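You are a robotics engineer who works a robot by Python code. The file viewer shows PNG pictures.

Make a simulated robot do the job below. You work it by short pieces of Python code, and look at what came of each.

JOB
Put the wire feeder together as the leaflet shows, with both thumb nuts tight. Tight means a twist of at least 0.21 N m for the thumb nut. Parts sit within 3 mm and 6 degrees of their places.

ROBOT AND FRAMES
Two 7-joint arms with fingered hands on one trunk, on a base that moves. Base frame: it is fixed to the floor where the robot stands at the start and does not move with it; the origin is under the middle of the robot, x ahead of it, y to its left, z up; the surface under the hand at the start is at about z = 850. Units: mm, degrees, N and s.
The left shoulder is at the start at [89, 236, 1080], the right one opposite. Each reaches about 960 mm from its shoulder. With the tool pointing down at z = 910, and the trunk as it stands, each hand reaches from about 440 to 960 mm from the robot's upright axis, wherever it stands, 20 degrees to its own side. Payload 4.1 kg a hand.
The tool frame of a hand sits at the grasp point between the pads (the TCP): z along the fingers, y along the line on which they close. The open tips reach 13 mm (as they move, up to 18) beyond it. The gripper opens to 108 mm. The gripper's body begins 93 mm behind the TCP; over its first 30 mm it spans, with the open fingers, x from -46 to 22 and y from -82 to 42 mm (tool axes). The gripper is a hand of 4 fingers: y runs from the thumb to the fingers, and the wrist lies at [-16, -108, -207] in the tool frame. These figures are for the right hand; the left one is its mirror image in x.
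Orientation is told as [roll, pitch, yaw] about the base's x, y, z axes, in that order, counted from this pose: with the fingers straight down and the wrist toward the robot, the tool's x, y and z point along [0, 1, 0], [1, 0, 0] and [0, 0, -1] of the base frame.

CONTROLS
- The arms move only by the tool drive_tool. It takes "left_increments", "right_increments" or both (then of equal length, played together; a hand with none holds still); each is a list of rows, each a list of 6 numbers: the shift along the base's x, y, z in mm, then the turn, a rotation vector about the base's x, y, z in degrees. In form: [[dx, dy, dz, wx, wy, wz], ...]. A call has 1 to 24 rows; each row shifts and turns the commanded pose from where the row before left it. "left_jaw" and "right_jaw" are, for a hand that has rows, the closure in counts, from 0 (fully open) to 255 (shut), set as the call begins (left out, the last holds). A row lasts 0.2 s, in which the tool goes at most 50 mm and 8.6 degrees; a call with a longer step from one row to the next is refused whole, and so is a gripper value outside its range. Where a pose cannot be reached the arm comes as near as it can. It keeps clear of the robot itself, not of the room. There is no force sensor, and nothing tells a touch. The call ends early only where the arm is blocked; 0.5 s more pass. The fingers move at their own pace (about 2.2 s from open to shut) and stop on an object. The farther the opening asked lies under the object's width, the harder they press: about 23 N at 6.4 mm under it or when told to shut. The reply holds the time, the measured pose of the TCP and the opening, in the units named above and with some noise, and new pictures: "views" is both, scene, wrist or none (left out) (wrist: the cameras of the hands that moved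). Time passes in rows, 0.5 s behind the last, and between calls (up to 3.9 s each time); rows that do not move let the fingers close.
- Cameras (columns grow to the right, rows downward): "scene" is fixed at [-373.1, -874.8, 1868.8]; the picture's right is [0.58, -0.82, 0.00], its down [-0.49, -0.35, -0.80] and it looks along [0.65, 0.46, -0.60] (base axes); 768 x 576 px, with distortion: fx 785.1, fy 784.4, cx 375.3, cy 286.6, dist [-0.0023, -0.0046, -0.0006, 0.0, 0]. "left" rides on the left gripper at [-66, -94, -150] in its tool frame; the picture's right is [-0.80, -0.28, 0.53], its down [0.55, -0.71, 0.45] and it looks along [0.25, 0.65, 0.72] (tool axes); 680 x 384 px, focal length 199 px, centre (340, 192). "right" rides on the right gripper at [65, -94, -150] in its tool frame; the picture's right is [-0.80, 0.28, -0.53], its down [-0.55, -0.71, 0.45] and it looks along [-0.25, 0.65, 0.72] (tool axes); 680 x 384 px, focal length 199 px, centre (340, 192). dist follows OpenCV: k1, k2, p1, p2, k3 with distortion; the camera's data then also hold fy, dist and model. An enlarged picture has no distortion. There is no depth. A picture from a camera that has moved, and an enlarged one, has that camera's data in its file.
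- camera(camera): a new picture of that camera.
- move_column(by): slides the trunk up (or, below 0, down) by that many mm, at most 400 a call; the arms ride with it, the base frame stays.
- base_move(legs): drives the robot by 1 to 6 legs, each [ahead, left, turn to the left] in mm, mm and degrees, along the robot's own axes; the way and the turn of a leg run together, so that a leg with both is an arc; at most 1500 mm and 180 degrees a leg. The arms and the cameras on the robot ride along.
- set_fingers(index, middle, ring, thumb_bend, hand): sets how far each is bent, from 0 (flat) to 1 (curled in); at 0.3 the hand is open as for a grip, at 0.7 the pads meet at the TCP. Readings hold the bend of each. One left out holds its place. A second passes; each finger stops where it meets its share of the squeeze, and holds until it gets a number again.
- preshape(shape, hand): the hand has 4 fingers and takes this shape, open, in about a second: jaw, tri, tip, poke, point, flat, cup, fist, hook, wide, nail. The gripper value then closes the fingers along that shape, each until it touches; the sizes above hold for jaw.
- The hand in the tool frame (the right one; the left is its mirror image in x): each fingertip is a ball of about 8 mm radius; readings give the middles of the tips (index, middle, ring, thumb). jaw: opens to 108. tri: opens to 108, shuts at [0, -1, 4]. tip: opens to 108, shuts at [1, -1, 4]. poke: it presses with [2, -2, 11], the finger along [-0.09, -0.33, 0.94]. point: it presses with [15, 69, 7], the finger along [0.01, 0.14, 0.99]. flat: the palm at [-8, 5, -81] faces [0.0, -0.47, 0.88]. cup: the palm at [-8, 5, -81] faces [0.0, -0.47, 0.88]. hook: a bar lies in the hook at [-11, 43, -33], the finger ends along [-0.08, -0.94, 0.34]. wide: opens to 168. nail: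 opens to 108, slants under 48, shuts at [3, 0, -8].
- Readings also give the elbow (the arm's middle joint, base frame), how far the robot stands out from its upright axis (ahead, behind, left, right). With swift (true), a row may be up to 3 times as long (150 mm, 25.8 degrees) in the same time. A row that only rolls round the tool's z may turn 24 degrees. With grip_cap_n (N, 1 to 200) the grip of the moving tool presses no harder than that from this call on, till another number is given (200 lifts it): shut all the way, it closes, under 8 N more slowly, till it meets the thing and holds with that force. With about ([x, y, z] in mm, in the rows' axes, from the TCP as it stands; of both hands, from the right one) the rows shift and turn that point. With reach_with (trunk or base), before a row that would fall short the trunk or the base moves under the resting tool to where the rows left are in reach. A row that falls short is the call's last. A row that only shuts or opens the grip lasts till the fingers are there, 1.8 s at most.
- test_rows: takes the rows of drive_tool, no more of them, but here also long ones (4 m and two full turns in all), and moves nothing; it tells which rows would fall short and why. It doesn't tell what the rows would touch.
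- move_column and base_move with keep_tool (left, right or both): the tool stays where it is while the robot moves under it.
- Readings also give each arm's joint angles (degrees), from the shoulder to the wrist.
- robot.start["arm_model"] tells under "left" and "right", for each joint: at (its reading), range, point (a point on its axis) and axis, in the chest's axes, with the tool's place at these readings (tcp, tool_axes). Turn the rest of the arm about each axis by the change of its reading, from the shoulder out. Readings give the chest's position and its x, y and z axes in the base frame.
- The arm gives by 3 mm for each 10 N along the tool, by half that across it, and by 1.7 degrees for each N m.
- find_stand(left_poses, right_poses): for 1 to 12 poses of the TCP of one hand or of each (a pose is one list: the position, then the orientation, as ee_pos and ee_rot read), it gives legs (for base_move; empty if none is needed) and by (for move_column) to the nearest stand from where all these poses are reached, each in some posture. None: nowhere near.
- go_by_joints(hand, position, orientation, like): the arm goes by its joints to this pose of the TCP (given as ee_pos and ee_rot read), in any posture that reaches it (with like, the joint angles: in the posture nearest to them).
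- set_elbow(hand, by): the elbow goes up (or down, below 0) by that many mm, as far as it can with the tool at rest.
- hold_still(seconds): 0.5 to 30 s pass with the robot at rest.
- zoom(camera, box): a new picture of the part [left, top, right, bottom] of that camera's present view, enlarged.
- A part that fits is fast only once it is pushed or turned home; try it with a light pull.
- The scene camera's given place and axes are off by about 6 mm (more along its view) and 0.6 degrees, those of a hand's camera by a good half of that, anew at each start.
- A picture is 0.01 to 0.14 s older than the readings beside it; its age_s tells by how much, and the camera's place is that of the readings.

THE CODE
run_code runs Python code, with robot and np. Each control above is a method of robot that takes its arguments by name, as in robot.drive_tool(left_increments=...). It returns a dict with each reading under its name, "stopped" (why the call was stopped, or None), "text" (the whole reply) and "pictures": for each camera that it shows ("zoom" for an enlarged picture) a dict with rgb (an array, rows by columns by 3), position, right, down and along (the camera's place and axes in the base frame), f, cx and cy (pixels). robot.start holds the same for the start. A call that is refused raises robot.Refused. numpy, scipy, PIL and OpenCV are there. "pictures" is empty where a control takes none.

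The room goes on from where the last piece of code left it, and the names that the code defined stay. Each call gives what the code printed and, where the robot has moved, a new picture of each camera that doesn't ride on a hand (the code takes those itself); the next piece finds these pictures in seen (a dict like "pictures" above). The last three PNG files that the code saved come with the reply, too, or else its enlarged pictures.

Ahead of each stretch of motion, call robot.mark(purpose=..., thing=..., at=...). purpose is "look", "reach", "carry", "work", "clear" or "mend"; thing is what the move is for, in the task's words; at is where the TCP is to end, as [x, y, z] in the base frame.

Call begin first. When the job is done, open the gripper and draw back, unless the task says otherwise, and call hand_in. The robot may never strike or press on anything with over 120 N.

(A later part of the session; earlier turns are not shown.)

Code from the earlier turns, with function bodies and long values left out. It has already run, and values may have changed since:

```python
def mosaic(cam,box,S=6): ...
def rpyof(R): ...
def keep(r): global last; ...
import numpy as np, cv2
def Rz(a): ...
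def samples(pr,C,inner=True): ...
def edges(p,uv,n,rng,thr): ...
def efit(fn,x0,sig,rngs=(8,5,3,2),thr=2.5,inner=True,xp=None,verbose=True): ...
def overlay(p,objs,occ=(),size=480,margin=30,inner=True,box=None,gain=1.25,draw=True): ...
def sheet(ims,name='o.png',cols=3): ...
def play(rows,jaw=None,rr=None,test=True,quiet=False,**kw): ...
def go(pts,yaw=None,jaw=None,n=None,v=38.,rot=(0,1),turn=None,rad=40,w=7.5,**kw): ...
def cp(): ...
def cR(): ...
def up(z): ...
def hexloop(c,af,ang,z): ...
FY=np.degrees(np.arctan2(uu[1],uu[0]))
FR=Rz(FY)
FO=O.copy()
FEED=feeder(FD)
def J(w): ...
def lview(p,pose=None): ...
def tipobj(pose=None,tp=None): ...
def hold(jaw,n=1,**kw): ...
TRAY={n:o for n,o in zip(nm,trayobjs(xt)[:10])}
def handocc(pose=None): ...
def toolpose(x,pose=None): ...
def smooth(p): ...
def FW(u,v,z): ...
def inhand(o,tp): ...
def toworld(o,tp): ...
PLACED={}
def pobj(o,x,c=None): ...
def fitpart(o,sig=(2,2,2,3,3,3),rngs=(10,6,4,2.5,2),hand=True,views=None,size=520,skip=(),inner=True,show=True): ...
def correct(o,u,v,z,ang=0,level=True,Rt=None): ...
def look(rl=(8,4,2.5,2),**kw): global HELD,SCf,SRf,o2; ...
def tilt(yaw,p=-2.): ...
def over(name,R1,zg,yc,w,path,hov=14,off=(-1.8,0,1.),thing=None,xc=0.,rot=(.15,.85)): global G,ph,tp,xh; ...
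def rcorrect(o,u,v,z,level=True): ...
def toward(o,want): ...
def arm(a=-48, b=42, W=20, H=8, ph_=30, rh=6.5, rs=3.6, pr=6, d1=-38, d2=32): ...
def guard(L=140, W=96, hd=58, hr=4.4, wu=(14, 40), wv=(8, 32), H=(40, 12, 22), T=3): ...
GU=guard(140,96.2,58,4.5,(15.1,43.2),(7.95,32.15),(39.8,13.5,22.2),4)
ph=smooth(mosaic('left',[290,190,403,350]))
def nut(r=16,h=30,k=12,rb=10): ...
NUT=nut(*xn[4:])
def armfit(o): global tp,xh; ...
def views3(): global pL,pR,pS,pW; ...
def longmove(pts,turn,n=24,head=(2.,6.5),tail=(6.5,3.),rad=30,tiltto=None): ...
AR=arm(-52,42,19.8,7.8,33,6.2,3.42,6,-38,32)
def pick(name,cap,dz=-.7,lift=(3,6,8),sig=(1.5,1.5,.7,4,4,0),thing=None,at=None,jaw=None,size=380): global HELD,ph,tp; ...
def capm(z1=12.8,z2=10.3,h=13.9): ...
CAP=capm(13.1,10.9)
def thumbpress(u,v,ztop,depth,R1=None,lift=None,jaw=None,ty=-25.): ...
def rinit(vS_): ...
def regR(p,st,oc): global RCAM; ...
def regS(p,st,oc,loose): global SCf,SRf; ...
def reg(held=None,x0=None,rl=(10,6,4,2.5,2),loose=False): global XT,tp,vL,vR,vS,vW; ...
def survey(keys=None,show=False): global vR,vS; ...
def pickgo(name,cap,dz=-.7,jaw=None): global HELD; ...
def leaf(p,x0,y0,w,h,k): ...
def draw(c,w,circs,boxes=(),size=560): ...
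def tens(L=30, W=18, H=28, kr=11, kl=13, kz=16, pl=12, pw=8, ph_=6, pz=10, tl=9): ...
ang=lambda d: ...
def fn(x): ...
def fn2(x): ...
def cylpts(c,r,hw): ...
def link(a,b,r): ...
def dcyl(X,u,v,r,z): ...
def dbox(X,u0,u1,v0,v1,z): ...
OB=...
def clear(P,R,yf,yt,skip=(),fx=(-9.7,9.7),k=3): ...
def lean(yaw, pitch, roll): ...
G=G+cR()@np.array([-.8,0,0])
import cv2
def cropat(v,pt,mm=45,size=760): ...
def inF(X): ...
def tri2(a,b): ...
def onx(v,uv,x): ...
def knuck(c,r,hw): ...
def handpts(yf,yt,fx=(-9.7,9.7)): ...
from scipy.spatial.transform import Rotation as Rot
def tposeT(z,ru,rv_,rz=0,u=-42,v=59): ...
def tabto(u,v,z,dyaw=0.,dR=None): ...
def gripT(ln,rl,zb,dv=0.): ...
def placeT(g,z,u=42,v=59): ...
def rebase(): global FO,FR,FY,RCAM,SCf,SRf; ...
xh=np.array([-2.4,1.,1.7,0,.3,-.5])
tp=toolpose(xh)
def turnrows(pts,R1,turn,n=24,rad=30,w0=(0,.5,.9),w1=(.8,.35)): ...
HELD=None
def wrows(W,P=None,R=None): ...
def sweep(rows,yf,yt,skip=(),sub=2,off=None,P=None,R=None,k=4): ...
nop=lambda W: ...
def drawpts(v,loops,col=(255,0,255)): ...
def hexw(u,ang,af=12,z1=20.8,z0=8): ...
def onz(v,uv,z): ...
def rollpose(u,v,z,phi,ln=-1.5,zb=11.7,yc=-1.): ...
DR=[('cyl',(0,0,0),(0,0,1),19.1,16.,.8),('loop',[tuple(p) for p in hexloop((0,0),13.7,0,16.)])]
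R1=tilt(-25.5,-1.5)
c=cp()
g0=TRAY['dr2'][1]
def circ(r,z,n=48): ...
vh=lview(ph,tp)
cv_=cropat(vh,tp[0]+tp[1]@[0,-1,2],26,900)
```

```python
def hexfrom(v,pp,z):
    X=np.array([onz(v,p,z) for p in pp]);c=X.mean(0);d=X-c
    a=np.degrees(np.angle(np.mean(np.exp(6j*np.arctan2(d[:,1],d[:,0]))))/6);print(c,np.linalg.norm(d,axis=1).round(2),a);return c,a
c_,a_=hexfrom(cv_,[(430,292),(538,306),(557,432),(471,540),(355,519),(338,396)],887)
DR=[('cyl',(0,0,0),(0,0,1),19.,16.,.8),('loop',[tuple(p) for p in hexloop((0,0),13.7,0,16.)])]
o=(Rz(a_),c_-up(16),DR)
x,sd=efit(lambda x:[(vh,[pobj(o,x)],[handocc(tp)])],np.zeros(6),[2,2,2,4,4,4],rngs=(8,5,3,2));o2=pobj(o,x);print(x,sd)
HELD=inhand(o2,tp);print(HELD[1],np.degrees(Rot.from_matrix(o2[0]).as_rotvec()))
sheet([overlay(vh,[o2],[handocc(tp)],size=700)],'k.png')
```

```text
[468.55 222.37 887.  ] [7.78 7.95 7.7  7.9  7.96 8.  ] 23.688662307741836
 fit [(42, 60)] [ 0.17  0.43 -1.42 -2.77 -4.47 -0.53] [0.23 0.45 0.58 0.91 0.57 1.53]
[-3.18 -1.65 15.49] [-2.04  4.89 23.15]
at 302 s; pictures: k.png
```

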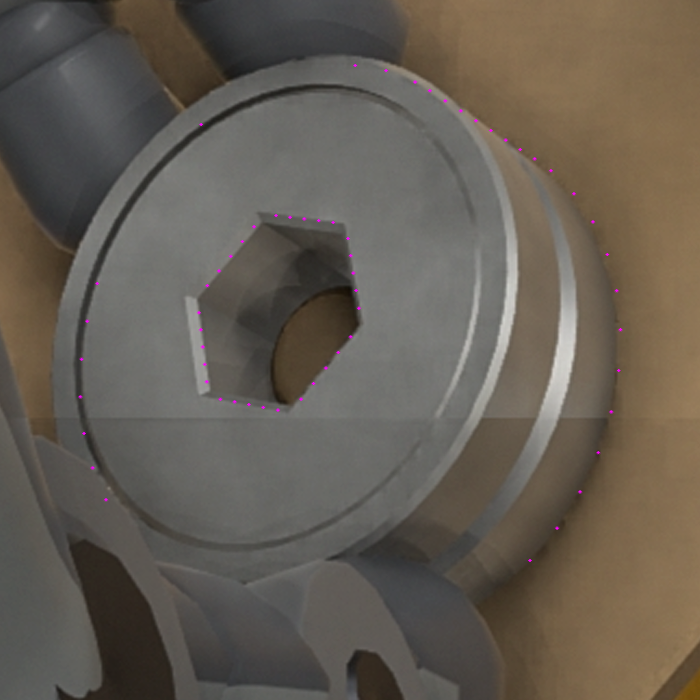

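```python
for nm,p in (('outer left',(174,490)),('outer top',(520,97)),('ring out',(202,480)),('ring in',(210,480)),('ring top out',(500,130)),('ring top in',(500,138)),('cham in',(738,350)),('ring r in',(699,370)),('ring r out',(707,370)),('ring bot',(400,708))):
    print(nm,np.linalg.norm(onz(cv_,p,887)-c_).round(2))
print([p for m in (GU,NUT,CAP,AR) for p in m if p[0]=='circ'])
def rollfit(v,o,occ=(),sig=(1.5,1.5,1.5,3,3,3),rngs=(4,2.5,2,1.5)):
    x,sd=efit(lambda x:[(v,[pobj(o,x)],list(occ))],np.zeros(6),sig,rngs=rngs);return pobj(o,x)
DR=[('cyl',(0,0,0),(0,0,1),19.,16.,.8),('loop',[tuple(p) for p in hexloop((0,0),13.7,0,16.)]),('circ',(0,0,16.),16.3)]
o=(Rz(a_),c_-up(16),DR)
sheet([overlay(vh,[o],[],size=700)],'k.png')
```

```text
outer left 19.21
outer top 19.33
ring out 17.17
ring in 16.58
ring top out 17.25
ring top in 16.74
cham in 18.67
ring r in 16.27
ring r out 16.76
ring bot 16.54
[('circ', (-58, 0, 0), 4.5), ('circ', (58, 0, 0), 4.5), ('circ', (0, 0, 13.1), 10.97), ('circ', (0, 0, 10.9), 10.97), ('circ', (0, 0, 7.8), 6.2), ('circ', (32, 0, 7.8), 3.42)]
at 302 s; pictures: k.png
```

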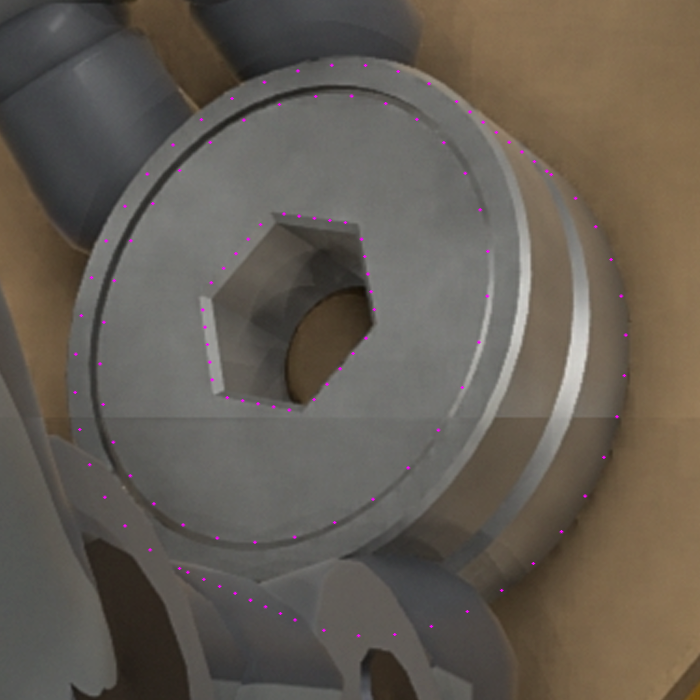

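```python
DR=[('cyl',(0,0,0),(0,0,1),19.2,16.,.6),('loop',[tuple(p) for p in hexloop((0,0),13.6,0,16.)]),('circ',(0,0,16.),16.6)]
o2=(Rz(a_),c_-up(15.2),DR);HELD=inhand(o2,tp);print(HELD[1])
dl=((FY-a_)+30)%60-30-60;print('turn',dl)
def carry(u,v,z,dl,zt=1005,off=(-2.3,-.8,3.),n=24,rad=35,yf=23,yt=-26,lift=None,via=()):
    Q=Rz(dl);Pw=FW(u,v,z)+Q@(tp[0]-o2[1]);Pc=Pw-np.array(off);c=cp()
    rows=turnrows([np.r_[c[:2],lift or zt]]+list(via)+[np.r_[Pc[:2],zt],Pc],Q@cR(),dl,n=n,rad=rad,w0=(0,0,.5),w1=(.7,.2,0))
    print(sweep(rows,yf,yt,off=np.array(off)));return rows,Pw
rows,Pw=carry(42,-20,43,dl);print(np.round(rows[:,[0,1,2,5]],1))
```

```text
[-2.24 -1.6  13.31]
turn -77.45469878479949
max 42.17274656763444 6.5
max step 42.2 3.99
[('brass', (17.7, 23)), ('guideR', (17.8, 23)), ('pinF', (18.3, 23)), ('postF', (24.6, 22))]
[[  0.    0.    8.4   0. ]
 [  0.    0.   25.3   0. ]
 [  0.    0.   42.2  -2. ]
 [ -0.  -11.3  38.8  -4. ]
 [ -0.1 -40.7   6.8  -4. ]
 [ -0.1 -42.2   0.   -4. ]
 [ -0.1 -42.2   0.   -4. ]
 [ -0.1 -42.2   0.   -4. ]
 [ -0.1 -42.2   0.   -4. ]
 [ -0.1 -42.2   0.   -4. ]
 [ -0.1 -42.2   0.   -4. ]
 [ -0.1 -42.2   0.   -4. ]
 [ -0.1 -42.2   0.   -4. ]
 [ -0.1 -42.2   0.   -4. ]
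 [ -0.1 -42.2   0.   -4. ]
 [ -0.1 -42.2   0.   -4. ]
 [ -0.1 -42.2   0.   -4. ]
 [ -0.1 -42.2   0.   -4. ]
 [ -0.1 -42.2   0.   -4. ]
 [ -0.1 -42.2   0.   -4. ]
 [ -0.1 -42.2   0.   -4. ]
 [ -0.1 -35.3 -16.9  -2.8]
 [ -0.   -1.3 -25.2  -0.8]
 [  0.    0.   -8.4   0. ]]
at 302 s; pictures: none, as the robot has not moved
```

```python
robot.mark(purpose='carry',thing='drive roll to the right shaft',at=(Pw-up(28)).round().tolist())
play(rows);XT=np.array([-2.3,-.8,3,0,0,-2.4]);look(rl=(12,8,4,2.5,2),rngs=(8,5,3,2))
```

```text
t307.7  cmd[ 470.8 -541.9  954.5] yaw -103.0 err[-1.1  0.2  1.7] open 29.1 tips [[-9.5, 20.9, 3.8], [9.6, 20.7, 3.9], [1.7, -25.6, 2.9]] q [89, 14, -80, 87, 102, -46, -22] 
 fit [(361, 503), (104, 153)] tool-cmd [-1.6   0.08  3.45  0.01  0.16 -2.53] sd [0.04 0.06 0.12]
 fit [(779, 1021)] scene [ 0.    0.01 -0.   -0.    0.    0.01] fit [(717, 917)] right [ 0.44 -0.77 -0.8   0.04 -0.02 -0.03]
 fit [(69, 79), (20, 25), (59, 84)] d [ 0.28 -0.44 -0.61  1.82 -0.09  0.14] sd [0.06 0.04 0.07 0.28 0.41 1.5 ] 
  pose in feeder [ 41.19 -19.81  42.84] [ 1.97 -0.04 60.  ]
  in hand [-2.41 -1.34 13.92]
at 308 s; pictures: scene, o.png
```

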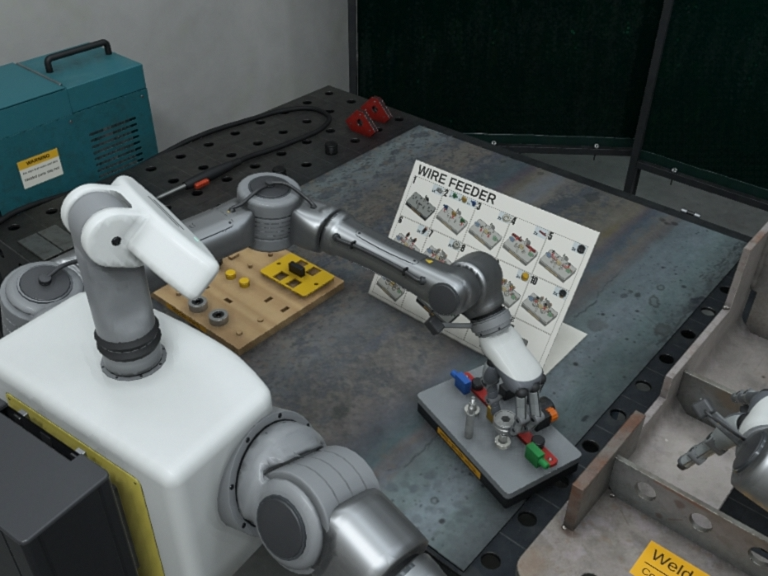

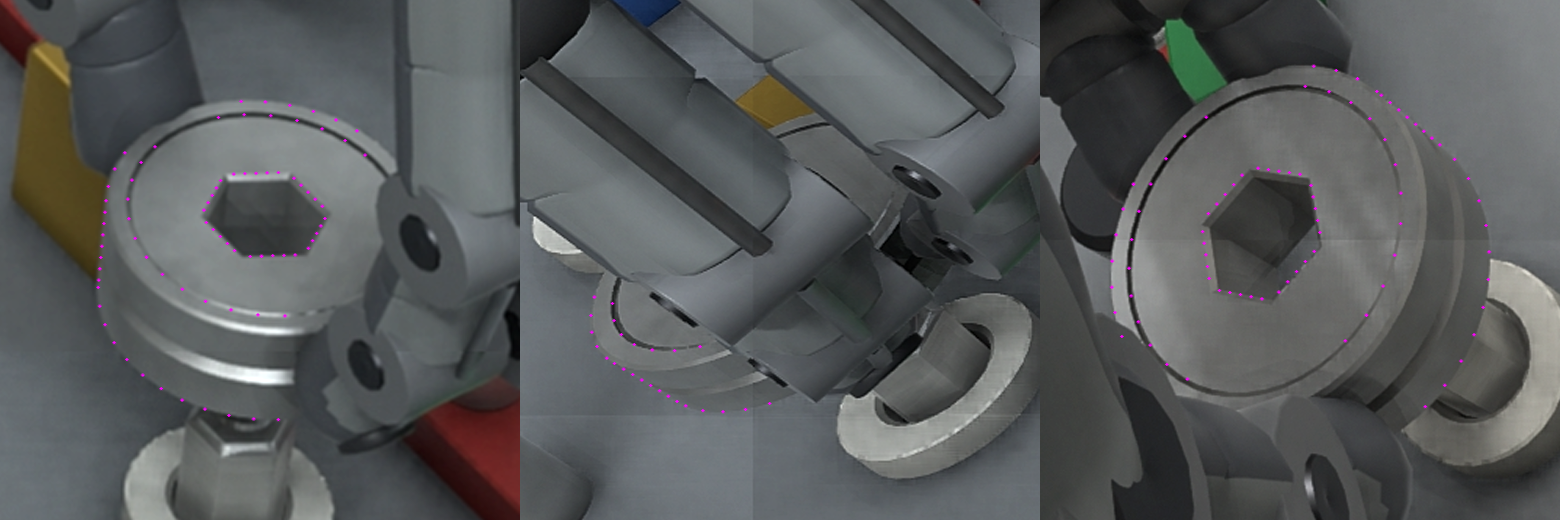

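```python
def rectify(v,o,z,half=11,ppm=22):
    n=int(2*half*ppm);g=(np.arange(n)-n/2+.5)/ppm;X,Y=np.meshgrid(g,-g);P=np.stack([X,Y,np.full_like(X,z)],-1).reshape(-1,3)@o[0].T+o[1]
    d=P-v['position'];zz=d@v['along'];mx=(v['cx']+v['f']*(d@v['right'])/zz).reshape(n,n);my=(v['cy']+v['f']*(d@v['down'])/zz).reshape(n,n)
    return cv2.remap(v['rgb'],mx.astype(np.float32),my.astype(np.float32),cv2.INTER_CUBIC),X,Y
def hexang(v,o,z=16.):
    im,X,Y=rectify(v,o,z);g=cv2.GaussianBlur(im.mean(2).astype(np.float32),(0,0),2.5);gy,gx=np.gradient(g);gy=-gy
    th=np.arctan2(Y,X);k=np.round((th-np.pi/6)/(np.pi/3));nth=k*np.pi/3+np.pi/6;rn=X*np.cos(nth)+Y*np.sin(nth);tn=-X*np.sin(nth)+Y*np.cos(nth)
    gn=gx*np.cos(nth)+gy*np.sin(nth);gt=-gx*np.sin(nth)+gy*np.cos(nth);out=[]
    for j in range(6):
        m=(k%6==j)&(rn>6.0)&(rn<7.6)&(abs(tn)<2.8);w=gn[m]**2;out.append((np.degrees((gn[m]*gt[m]).sum()/w.sum()),np.sqrt(w.mean()),(rn[m]*w).sum()/w.sum()))
    out=np.array(out);print(np.round(out.T,2),'mean',np.round((out[:,0]*out[:,1]).sum()/out[:,1].sum(),2))
    p=np.array([[(x*22+242),(242-y*22)] for x,y,_ in hexloop((0,0),13.6,0,0)]);im=np.ascontiguousarray(im);cv2.polylines(im,[np.round(p).astype(np.int32)],True,(255,0,255),1,cv2.LINE_AA);return im
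sheet([hexang(v,o2) for v in (vS,vL)],'k.png')
```

```text
[[-0.66 -3.25  1.15 -0.56 -1.69  0.13]
 [ 1.17  1.34  1.82  2.7   2.31  1.71]
 [ 6.67  6.68  6.6   6.6   6.83  7.01]] mean -0.74
[[ 2.12 -0.04  0.12 -1.03 -1.49  0.01]
 [ 1.03  0.95  1.54  2.65  1.96  1.17]
 [ 6.13  6.88  6.99  6.68  6.49  6.52]] mean -0.36
at 308 s; pictures: k.png
```

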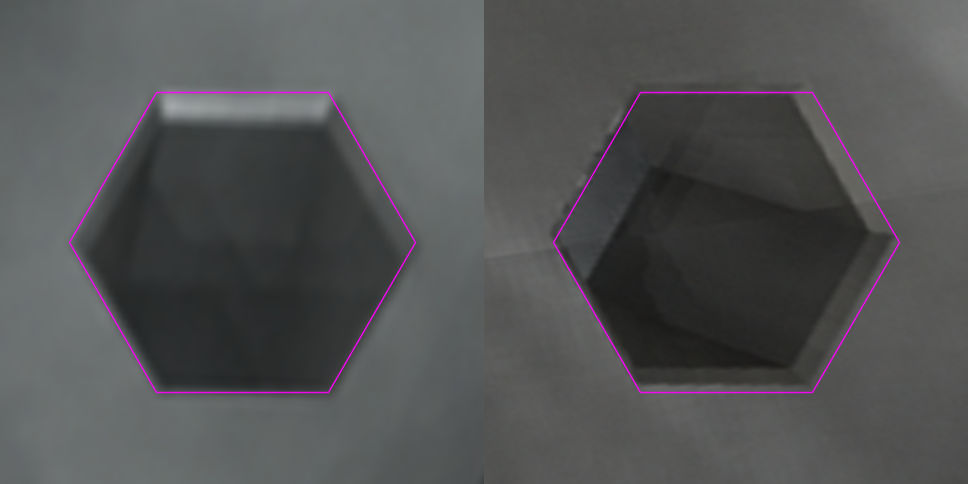

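```python
P,R=correct(o2,42,-20,26.5,ang=60.4)
go([np.r_[P[:2],cp()[2]-4],P],yaw=R,n=4,rad=2,rot=(0,.5))
look(rl=(6,4,2.5,2),rngs=(6,4,2.5,2));print(clear(tp[0],tp[1],21,-25.6))
```

```text
t309.8  cmd[ 470.8 -542.7  938.1] yaw -102.5 err[-1.9 -1.1  2.5] open 29.5 tips [[-9.5, 20.9, 3.8], [9.6, 20.7, 3.9], [1.7, -25.6, 2.9]] q [87, 12, -80, 84, 103, -47, -24] 
 fit [(312, 444), (72, 145)] tool-cmd [-1.48 -0.23  3.91 -0.1   0.24 -2.48] sd [0.04 0.05 0.12]
 fit [(682, 882)] scene [ 0.01  0.    0.   -0.    0.    0.  ] fit [(632, 802)] right [ 0.56 -0.29 -0.8   0.01 -0.02  0.  ]
 fit [(72, 80), (21, 27), (49, 84)] d [-0.12 -0.04  0.12  0.07 -0.11 -0.14] sd [0.06 0.04 0.07 0.3  0.41 1.53] 
  pose in feeder [ 42.15 -19.8   27.08] [ 0.04 -0.15 60.3 ]
  in hand [-2.43 -1.44 13.81]
[('brass', 8.3), ('guideR', 10.1), ('bcR', 11.4)]
at 310 s; pictures: scene, o.png
```

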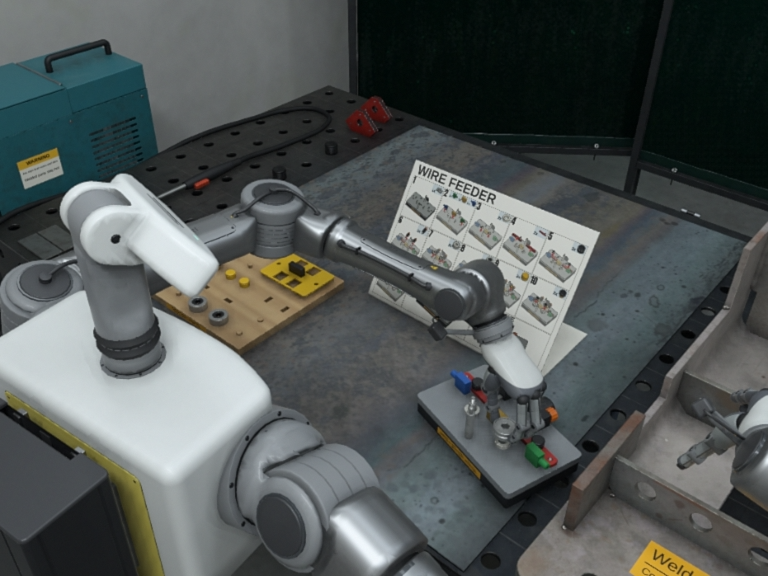

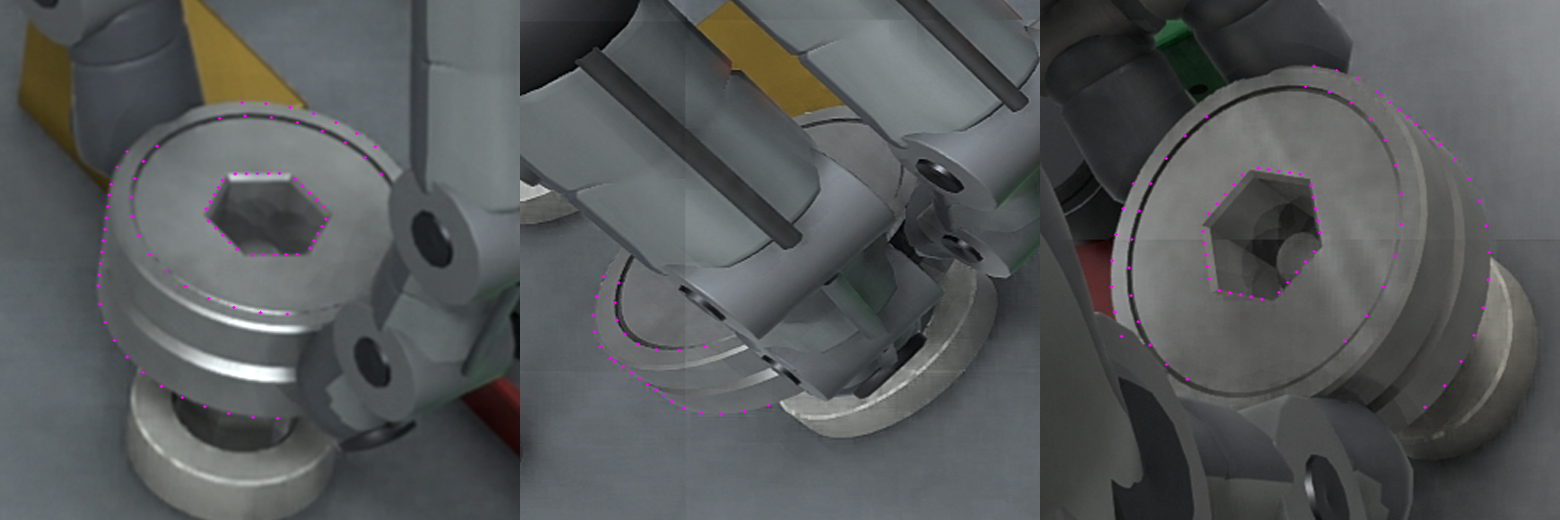

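```python
for z in (17,15,13,11,8):
    P,R=correct(o2,42,-20,z,ang=60.3);print(z,clear(P+XT[:3],tp[1],21,-25.6,k=2),clear(P+XT[:3],tp[1],26,-30,k=2))
P,R=correct(o2,42,-20,15.5,ang=60.3)
go([P],n=5)
look(rl=(6,4,2.5,2),rngs=(8,5,3,2));print(clear(tp[0],tp[1],21,-25.6))
```

```text
17 [('guideR', 4.7), ('brass', 5.6)] [('guideR', 3.5), ('brass', 6.2)]
15 [('guideR', 3.0), ('brass', 5.6)] [('guideR', 1.5), ('bcR', 6.1)]
13 [('guideR', 1.6), ('bcR', 5.1)] [('guideR', -0.2), ('bcR', 4.4)]
11 [('guideR', 0.5), ('bcR', 3.8)] [('guideR', -1.6), ('bcR', 2.9)]
8 [('guideR', -0.5), ('bcR', 2.5)] [('guideR', -2.9), ('bcR', 2.1)]
t311.3  cmd[ 470.7 -542.5  926.5] yaw -102.5 err[-1.5 -0.6  3.7] open 28.8 tips [[-9.5, 20.9, 3.8], [9.6, 20.7, 3.9], [1.7, -25.6, 2.9]] q [86, 12, -80, 83, 103, -46, -24] 
 fit [(272, 406), (72, 141)] tool-cmd [-1.99 -0.55  4.78 -0.1   0.27 -2.47] sd [0.05 0.05 0.11]
 fit [(643, 820)] scene [-0.01 -0.01  0.    0.    0.    0.  ] fit [(586, 759)] right [ 0.57 -0.17 -0.86  0.01 -0.02  0.  ]
 fit [(72, 80), (24, 27), (54, 85)] d [-0.16  0.03 -0.2   0.16  0.16 -0.41] sd [0.06 0.04 0.07 0.29 0.4  1.43] 
  pose in feeder [ 42.35 -20.28  16.17] [ 0.17 -0.   59.9 ]
  in hand [-2.34 -1.62 14.  ]
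[('guideR', 4.0), ('brass', 5.9), ('bcR', 7.9)]
at 311 s; pictures: scene, o.png
```

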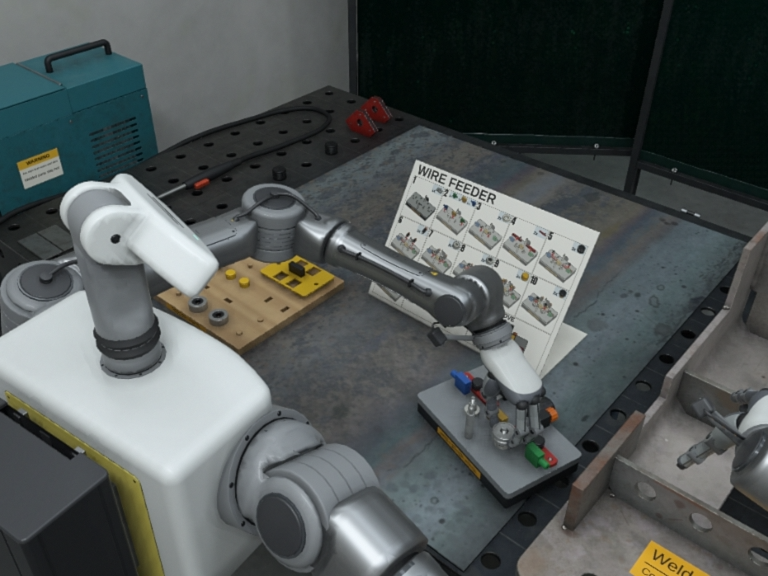

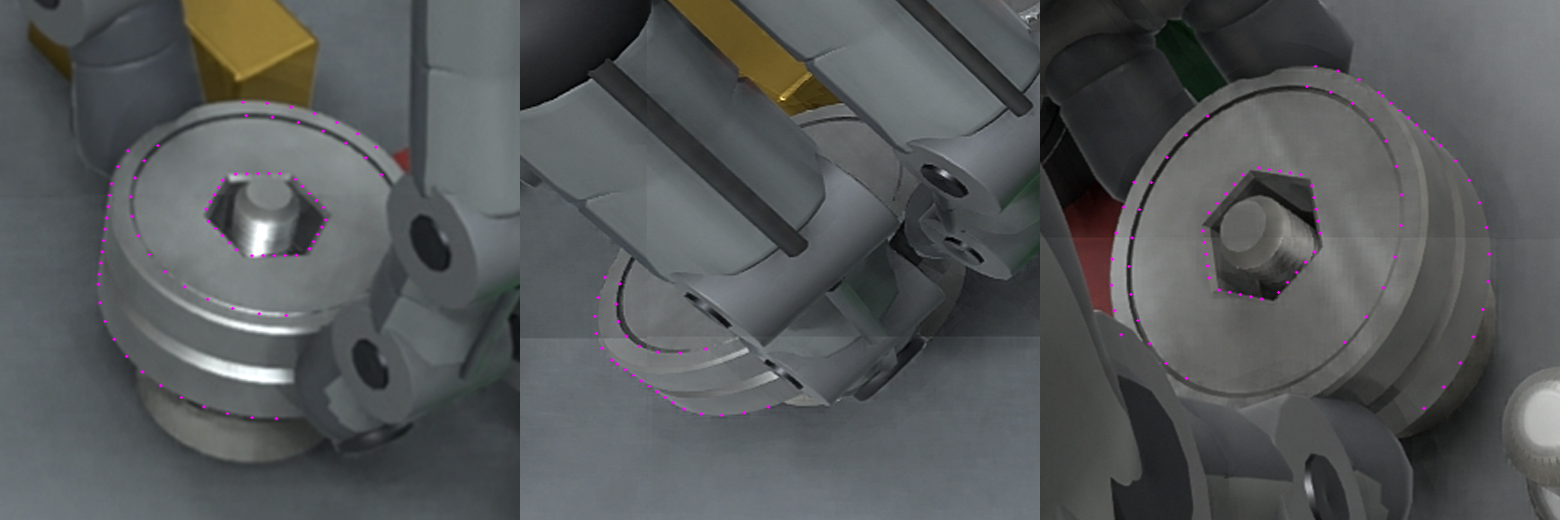

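```python
robot.mark(purpose='clear',thing='right drive roll',at=(cp()+up(60)).round().tolist())
play([[0,0,-1,0,0,0],[0,0,0,0,0,0]],jaw=J(39),grip_cap_n=200)
HELD=None;views3();reg(None,x0=XT,rl=(6,4,2.5,2));o2=fitpart((FR@Rz(60),FW(42,-20,8),DR),rngs=(8,5,3,2))
```

```text
t312.2  cmd[ 470.7 -542.5  925.5] yaw -102.5 err[-1.2 -0.8  3.1] open 36.3 tips [[-10.2, 25.9, 5.1], [9.6, 24.5, 4.3], [1.9, -28.7, 2.7]] q [86, 12, -80, 84, 103, -46, -24] 
 fit [(280, 470), (89, 212)] tool-cmd [-2.16 -0.15  4.72 -0.2   0.26 -2.47] sd [0.04 0.05 0.1 ]
 fit [(636, 864)] scene [ 0.01  0.02 -0.   -0.    0.   -0.  ] fit [(586, 766)] right [ 0.46 -0.24 -0.85  0.04 -0.03 -0.02]
 fit [(64, 81), (24, 27), (64, 90)] d [-0.1  -0.59  0.53  0.06 -1.24 -0.32] sd [0.05 0.04 0.08 0.28 0.35 1.56] 
  pose in feeder [ 42.12 -20.58   8.53] [ 0.05 -1.24 59.68]
at 312 s; pictures: scene, o.png
```

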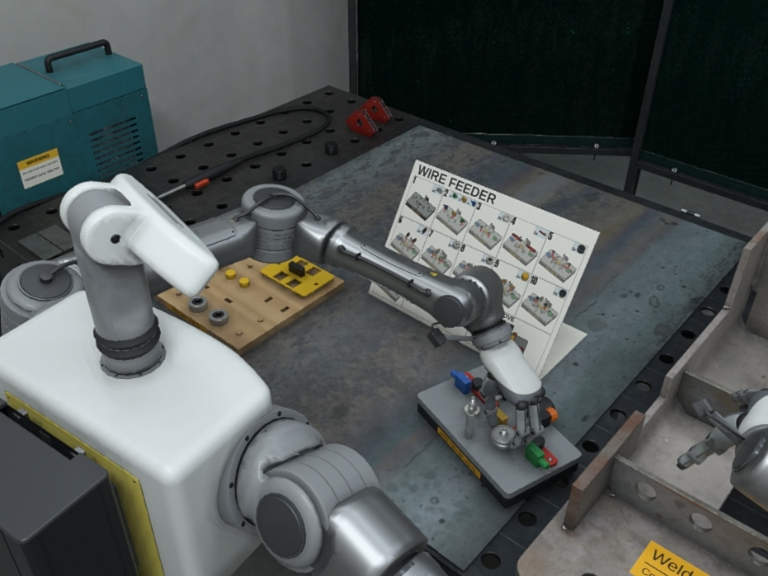

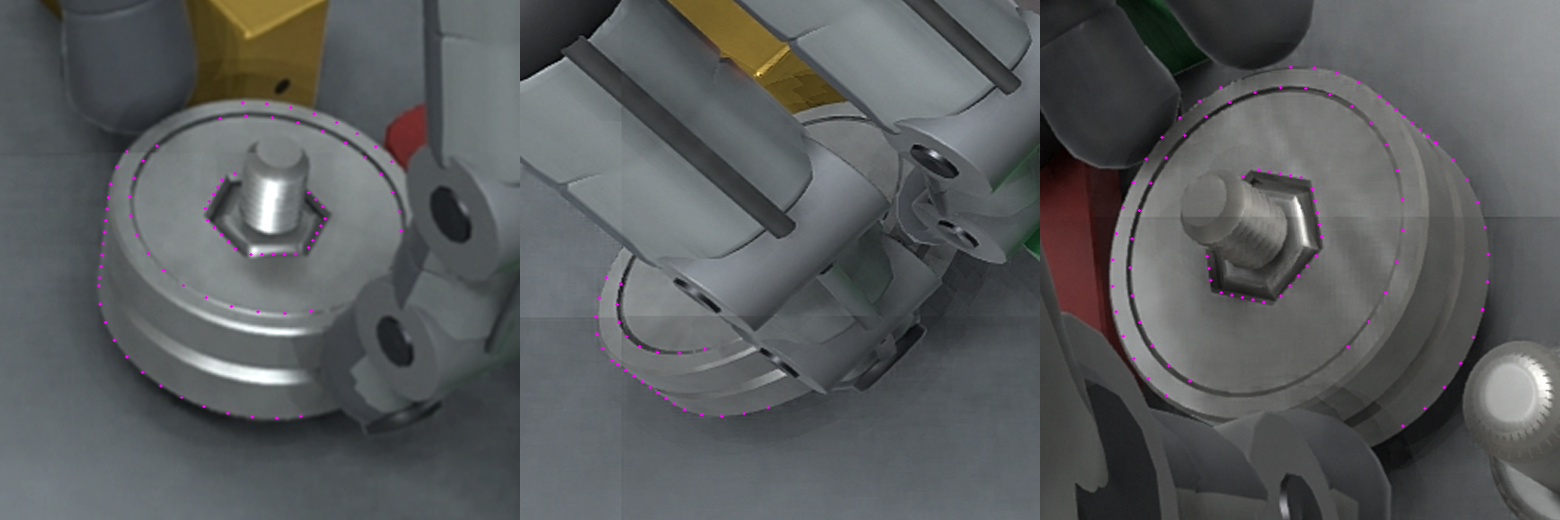

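```python
PLACED['drR']=o2;OB['drR']=('c',42,-20,19.2,24.3)
def rollpose(u,v,z,phi,ln=-1.5):
    R=lean(FY+phi,ln,0);return FW(u,v,z)-R@np.array([-1.5,-1.5,14.5]),R
def lowest(u,v,phi,m=2.,zs=range(34,7,-1),skip=('plate',)):
    best=None
    for z in zs:
        a=min(clear(*rollpose(u,v,z,phi),21,-25.6,skip=skip,k=1)+clear(*rollpose(u,v,z,phi),25.5,-29.5,skip=skip,k=1),key=lambda t:t[1])
        if a[1]<m: return best,a[0]
        best=z
    return best,None
print('drL',[(phi,lowest(-42,-20,phi,zs=range(22,7,-1))) for phi in (-45,-40,-35,-30,-25,-20,165,170,175)])
OB['drL']=('c',-42,-20,19.2,24.3)
for u in (42,-42):
    print(u,[(phi,)+lowest(u,20,phi,zs=range(32,7,-2)) for phi in range(-45,200,15)])
del OB['drL']
```

```text
drL [(-45, (None, 'pinF')), (-40, (None, 'pinF')), (-35, (8, None)), (-30, (8, None)), (-25, (10, 'guideL')), (-20, (12, 'guideL')), (165, (8, None)), (170, (8, None)), (175, (8, None))]
42 [(-45, 26, 'drR'), (-30, 30, 'postB'), (-15, 26, 'bcR'), (0, 26, 'bcR'), (15, 30, 'brass'), (30, 32, 'brass'), (45, 32, 'brass'), (60, 32, 'brass'), (75, 28, 'tR'), (90, None, 'thrR'), (105, None, 'thrR'), (120, None, 'pinB'), (135, 32, 'pinB'), (150, 20, 'tR'), (165, 26, 'bcR'), (180, 30, 'brass'), (195, 30, 'brass')]
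-42 [(-45, 30, 'brass'), (-30, 30, 'brass'), (-15, 30, 'brass'), (0, 30, 'brass'), (15, None, 'postB'), (30, None, 'pinB'), (45, 28, 'tL'), (60, 28, 'tL'), (75, 28, 'tL'), (90, None, 'thrL'), (105, None, 'thrL'), (120, 28, 'tL'), (135, 32, 'brass'), (150, 32, 'brass'), (165, 32, 'brass'), (180, 26, 'bcL'), (195, 26, 'bcL')]
at 312 s; pictures: none, as the robot has not moved
```

```python
R1=tilt(-64,-1.5);c=cp();g0=TRAY['dr1'][1];TRAY['dr1']=(Rz(24.5),np.r_[475.5,288.8,871.],DR)
def goover(name,R1,zg,yc,w,thing,xc=0.,hov=15,off=(-2.5,1.5,2.5),zt=1000,z2=970,yf=26,yt=-30,w0=(0,0,0,.5)):
    """lift clear, travel to the tray and stop over a part; the fingers open once they are clear"""
    global G
    o=TRAY[name];G=np.r_[o[1][:2],zg]-np.r_[(R1@np.array([xc,yc,4.]))[:2],0];c=cp();H=G-np.array(off)+up(hov)
    dl=(rpyof(R1)[2]-rpyof(cR())[2]+180)%360-180
    rows=turnrows([np.r_[c[:2],zt],np.r_[H[:2],z2],H],R1,dl,n=24,rad=35,w0=w0,w1=(.7,.2,0))
    print(sweep(rows,yf,yt));return rows
rows=goover('dr1',R1,886.5,-1.,54,'drive roll')
print(np.round(rows[:6],1));print(sweep(rows,34,-35))
print(robot.test_rows(left_increments=rows.tolist())['text'][:300])
```

```text
max 43.91455185016204 6.5
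max step 43.9 2.1
[('drR', (3.3, 0)), ('guideR', (5.4, 0)), ('bcR', (7.4, 0)), ('brass', (15.3, 1))]
[[ 0.   0.   8.8 -0.  -0.  -0. ]
 [ 0.   0.  26.3  0.   0.   0. ]
 [ 0.2 18.6 36.   0.   0.   0. ]
 [ 0.4 43.7  1.1 -0.  -0.   1. ]
 [ 0.4 43.9 -1.6 -0.  -0.1  2.1]
 [ 0.4 43.9 -1.6 -0.  -0.1  2.1]]
[('guideR', (-2.4, 0)), ('bcR', (4.9, 0)), ('drR', (7.7, 0)), ('postF', (15.4, 1))]
every row is in reach
left fingertips at the last pose, as now bent (base frame): [[478.0, 258.0, 897.0], [494.0, 268.0, 898.0], [499.0, 304.0, 972.0], [467.0, 313.0, 897.0]]
at 312 s; pictures: scene
```

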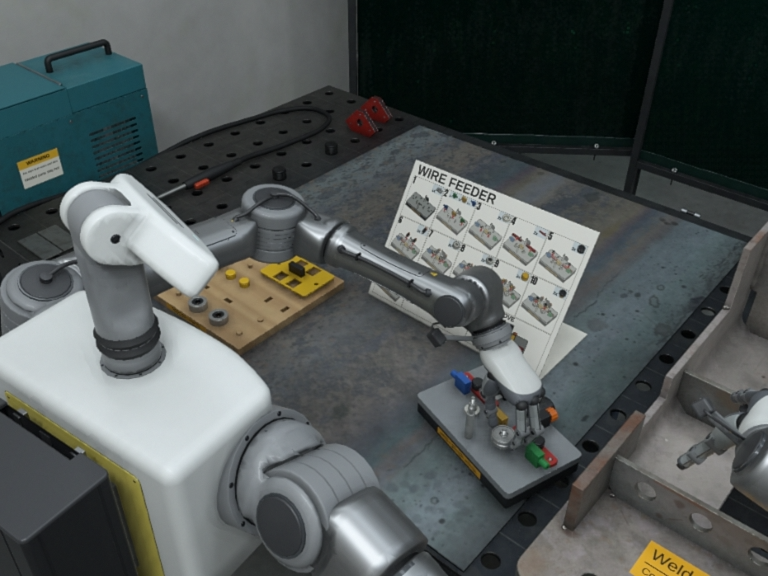

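```python
rows=goover('dr1',R1,886.5,-1.,54,'drive roll',hov=21)
robot.mark(purpose='reach',thing='second drive roll',at=G.round().tolist())
play(rows)
def relook2(name,size=480,x0=(-2.5,1.5,2.5,0,0,-2.)):
    global xh,tp,ph
    pw=smooth(mosaic('left',[300,20,680,384],3));ph=smooth(mosaic('left',[290,180,403,290]))
    o=TRAY[name];oth=[v for k,v in TRAY.items() if k!=name]
    fn=lambda x:[(lview(p,toolpose(x)),oth+[(o[0],o[1]+np.r_[x[6:8],0],o[2])],[handocc(toolpose(x))]) for p in(pw,ph)]
    x,sd=efit(fn,list(x0)+[0,0],[2,2,2,.4,.4,1.,.3,.3],rngs=(12,8,5,3,2),xp=list(x0)+[0,0]);xh=x[:6];print('tool-cmd',x,sd[:3]);tp=toolpose(xh)
    TRAY[name]=(o[0],o[1]+np.r_[x[6:8],0],o[2]);sheet([overlay(lview(ph,tp),[TRAY[name],tipobj(tp)],size=size)])
relook2('dr1');print(last['left_ee_rot'])
```

```text
max 43.658472688130395 6.5
max step 43.7 2.1
[('drR', (3.3, 0)), ('guideR', (5.4, 0)), ('bcR', (7.4, 0)), ('brass', (15.2, 1))]
t318.0  cmd[478.4 286.5 905. ] yaw -64.0 err[-1.3 -1.1  2.2] open 36.5 tips [[-8.8, 26.2, 4.6], [8.5, 27.1, 4.9], [1.8, -26.6, 3.3]] q [54, 89, -72, 76, 143, -62, -86] 
 fit [(321, 343), (59, 114)] tool-cmd [-0.45 -0.24  1.59 -0.44  0.16 -2.33 -0.1  -0.06] [0.25 0.26 0.33]
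[-0.3, -1.8, -66.0]
at 318 s; pictures: scene, o.png
```

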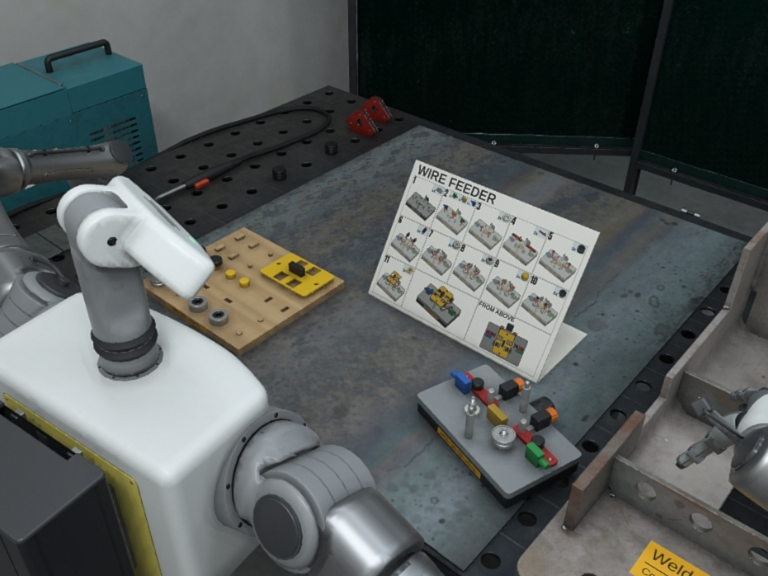

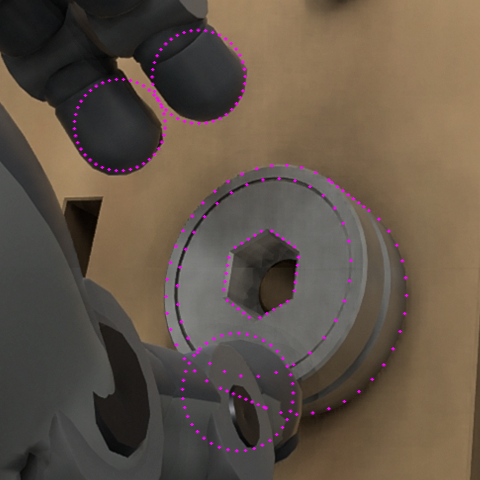

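```python
def grab(name,cap,w,dz=-.4,n=5,first=2):
    global HELD,o2,tp,ph
    Pg=G-xh[:3]+up(dz);c=cp()
    play(wrows([(np.r_[Pg[:2],c[2]-3],None,first),(Pg+up(2),None,n-first-1),(Pg,None,1)]),jaw=J(w),quiet=True);hold(255,n=2,grip_cap_n=cap)
    ph=smooth(mosaic('left',[290,180,403,290]));tp=toolpose(xh);o2=TRAY.pop(name)
    x,sd=efit(lambda x:[(lview(ph,tp),[pobj(o2,x)],[handocc(tp)])],np.zeros(6),[1.5,1.5,.7,.5,.5,2 if name[:2]=='dr' else 0.01],rngs=(12,8,5,3,2));o2=pobj(o2,x);HELD=inhand(o2,tp);print('moved',x,'in hand',HELD[1])
    sheet([overlay(lview(ph,tp),[o2,tipobj(tp)],size=480)])
grab('dr1',12,50)
im=hexang(lview(ph,tp),o2);print(np.degrees(Rot.from_matrix(o2[0]).as_rotvec()))
```

```text
t320.6  cmd[476.3 288.2 884.5] yaw -64.0 err[-1.5 -0.8  1.4] open 32.5 tips [[-9.3, 22.9, 3.6], [9.4, 24.5, 3.7], [1.9, -24.9, 3.0]] q [52, 88, -72, 75, 144, -61, -88] 
 fit [(60, 81)] moved [-0.2   0.58  0.76  0.3  -0.05  0.  ] in hand [ 0.5  -1.01 14.31]
[[ 1.99 -6.38  1.94  0.06  0.9   1.59]
 [ 0.82  2.11  2.91  1.65  0.9   1.78]
 [ 6.35  6.77  6.7   6.6   6.64  6.8 ]] mean -0.24
[-0.22 -0.22 24.5 ]
at 321 s; pictures: scene, o.png
```

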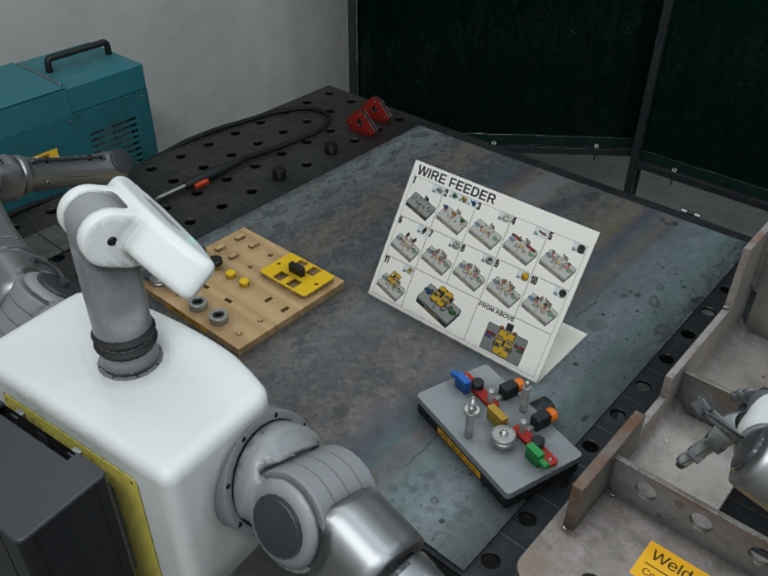

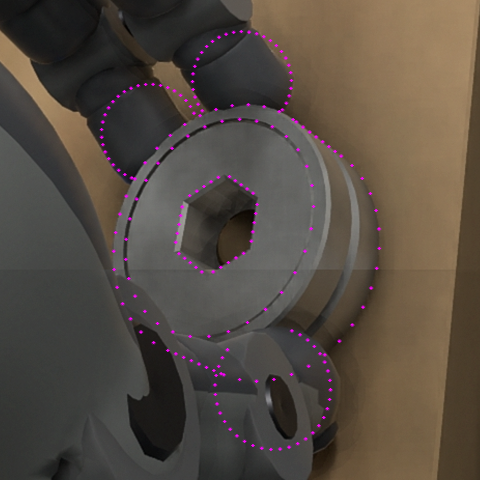

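```python
dl=((FY-24.3)+30)%60-30-60;print(dl)
rows,Pw=carry(-42,-20,43,dl,off=(-2,-.3,3))
t=robot.test_rows(left_increments=rows.tolist())['text'];print(t[:200])
if t.startswith('every row'):
    robot.mark(purpose='carry',thing='drive roll to the left shaft',at=(Pw-up(35)).round().tolist())
    play(rows);XT=np.array([-2,-.3,3,0,0,-2.4]);look(rl=(12,8,4,2.5,2),rngs=(8,5,3,2));print(clear(tp[0],tp[1],22,-25));hexang(vS,o2);hexang(vL,o2)
```

```text
-78.06603647705765
max 41.57329402152805 6.5
max step 41.6 4.02
[('pinF', (13.4, 23)), ('postF', (14.1, 23)), ('guideL', (17.4, 23)), ('thrL', (52.1, 21))]
every row is in reach
left fingertips at the last pose, as now bent (base frame): [[475.0, -469.0, 954.0], [486.0, -486.0, 954.0], [524.0, -480.0, 1021.0], [521.0, -451.0, 954.0]]
t326.7  cmd[ 501.8 -463.7  955.5] yaw -142.1 err[-1.6  0.2  0.5] open 29.9 tips [[-9.3, 22.9, 3.6], [8.7, 22.6, 3.6], [1.6, -25.1, 3.6]] q [87, 11, -70, 65, 122, -81, -78] 
 fit [(387, 847), (134, 440)] tool-cmd [-2.37  0.54  2.84  0.06  0.46 -2.61] sd [0.05 0.06 0.13]
 fit [(942, 1241)] scene [ 0.03  0.01  0.   -0.    0.   -0.03] fit [(1089, 1441)] right [ 0.49 -0.43 -0.72 -0.   -0.03  0.02]
 fit [(13, 14), (25, 44), (48, 76)] d [ 0.96  0.12 -1.67 -0.6  -0.98  0.33] sd [0.08 0.05 0.09 0.45 0.42 1.59] 
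  pose in feeder [-41.48 -20.66  41.17] [-0.58 -1.29 60.24]
  in hand [ 1.11 -0.1  16.  ]
[('pinF', 12.8), ('postF', 13.1), ('guideL', 17.6)]
[[-28.62  45.42  23.78  15.91  72.87  -0.07]
 [  0.82   0.17   1.72   0.12   0.3    0.93]
 [  6.47   6.95   6.92   6.66   6.77   7.24]] mean 12.11
[[ 0.08 -0.01 -6.9   1.09  0.32  0.9 ]
 [ 1.33  1.38  1.38  1.87  1.8   1.15]
 [ 6.84  6.71  6.53  6.71  6.77  6.91]] mean -0.65
at 327 s; pictures: scene, o.png
```

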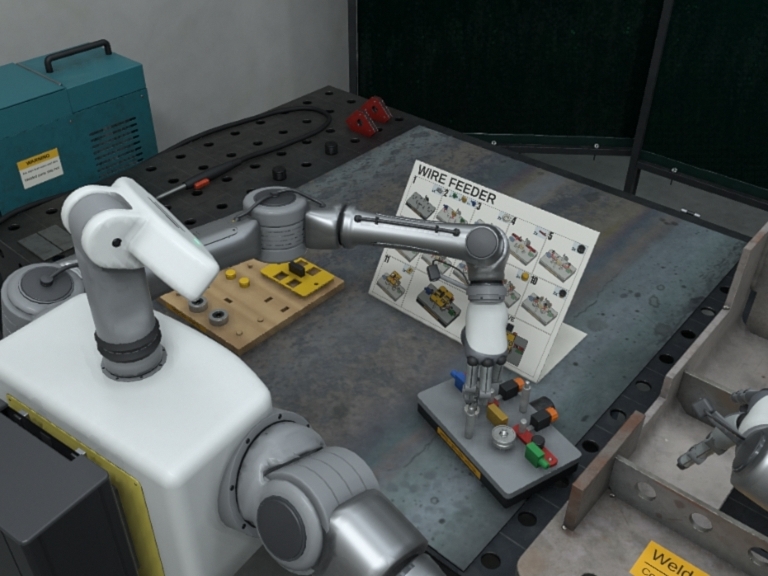

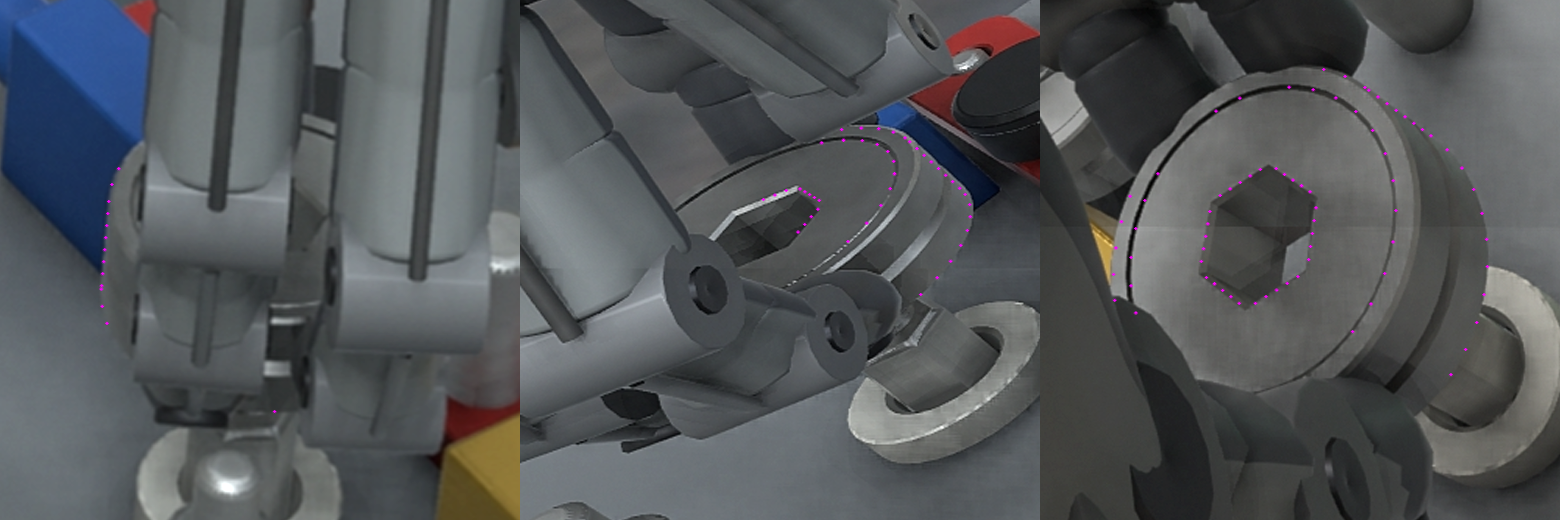

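```python
st=[(FR,FO,FEED)]+list(PLACED.values())
sheet([overlay(vW,st,[handocc(tp),toworld(HELD,tp)],size=900,box=None)],'k.png')
for x0 in ([-1.6,0,2.5,0,0,-2.4],[-1,1,1.5,0,0,-2.2],[-3,-1,3,0,0,-2.5],[-1,-1,3.5,0,0,-2.5]):
    x,sd=efit(lambda x:[(lview(p,toolpose(x)),st,[handocc(toolpose(x)),toworld(HELD,toolpose(x))]) for p in(pW,pL)],np.array(x0,float),[3,3,3,.4,.4,1.],rngs=(14,10,6,4,2.5,2),xp=np.array([0,0,0,0,0,-2.2]));print(x)
```

```text
fit [(388, 849), (127, 442)] [-2.36  0.54  2.74 -0.01  0.48 -2.67]
 fit [(387, 849), (127, 442)] [-2.36  0.55  2.75 -0.01  0.48 -2.66]
 fit [(384, 849), (126, 442)] [-2.36  0.56  2.79  0.    0.47 -2.66]
 fit [(393, 849), (125, 442)] [-2.36  0.55  2.72 -0.03  0.47 -2.67]
at 327 s; pictures: k.png
```

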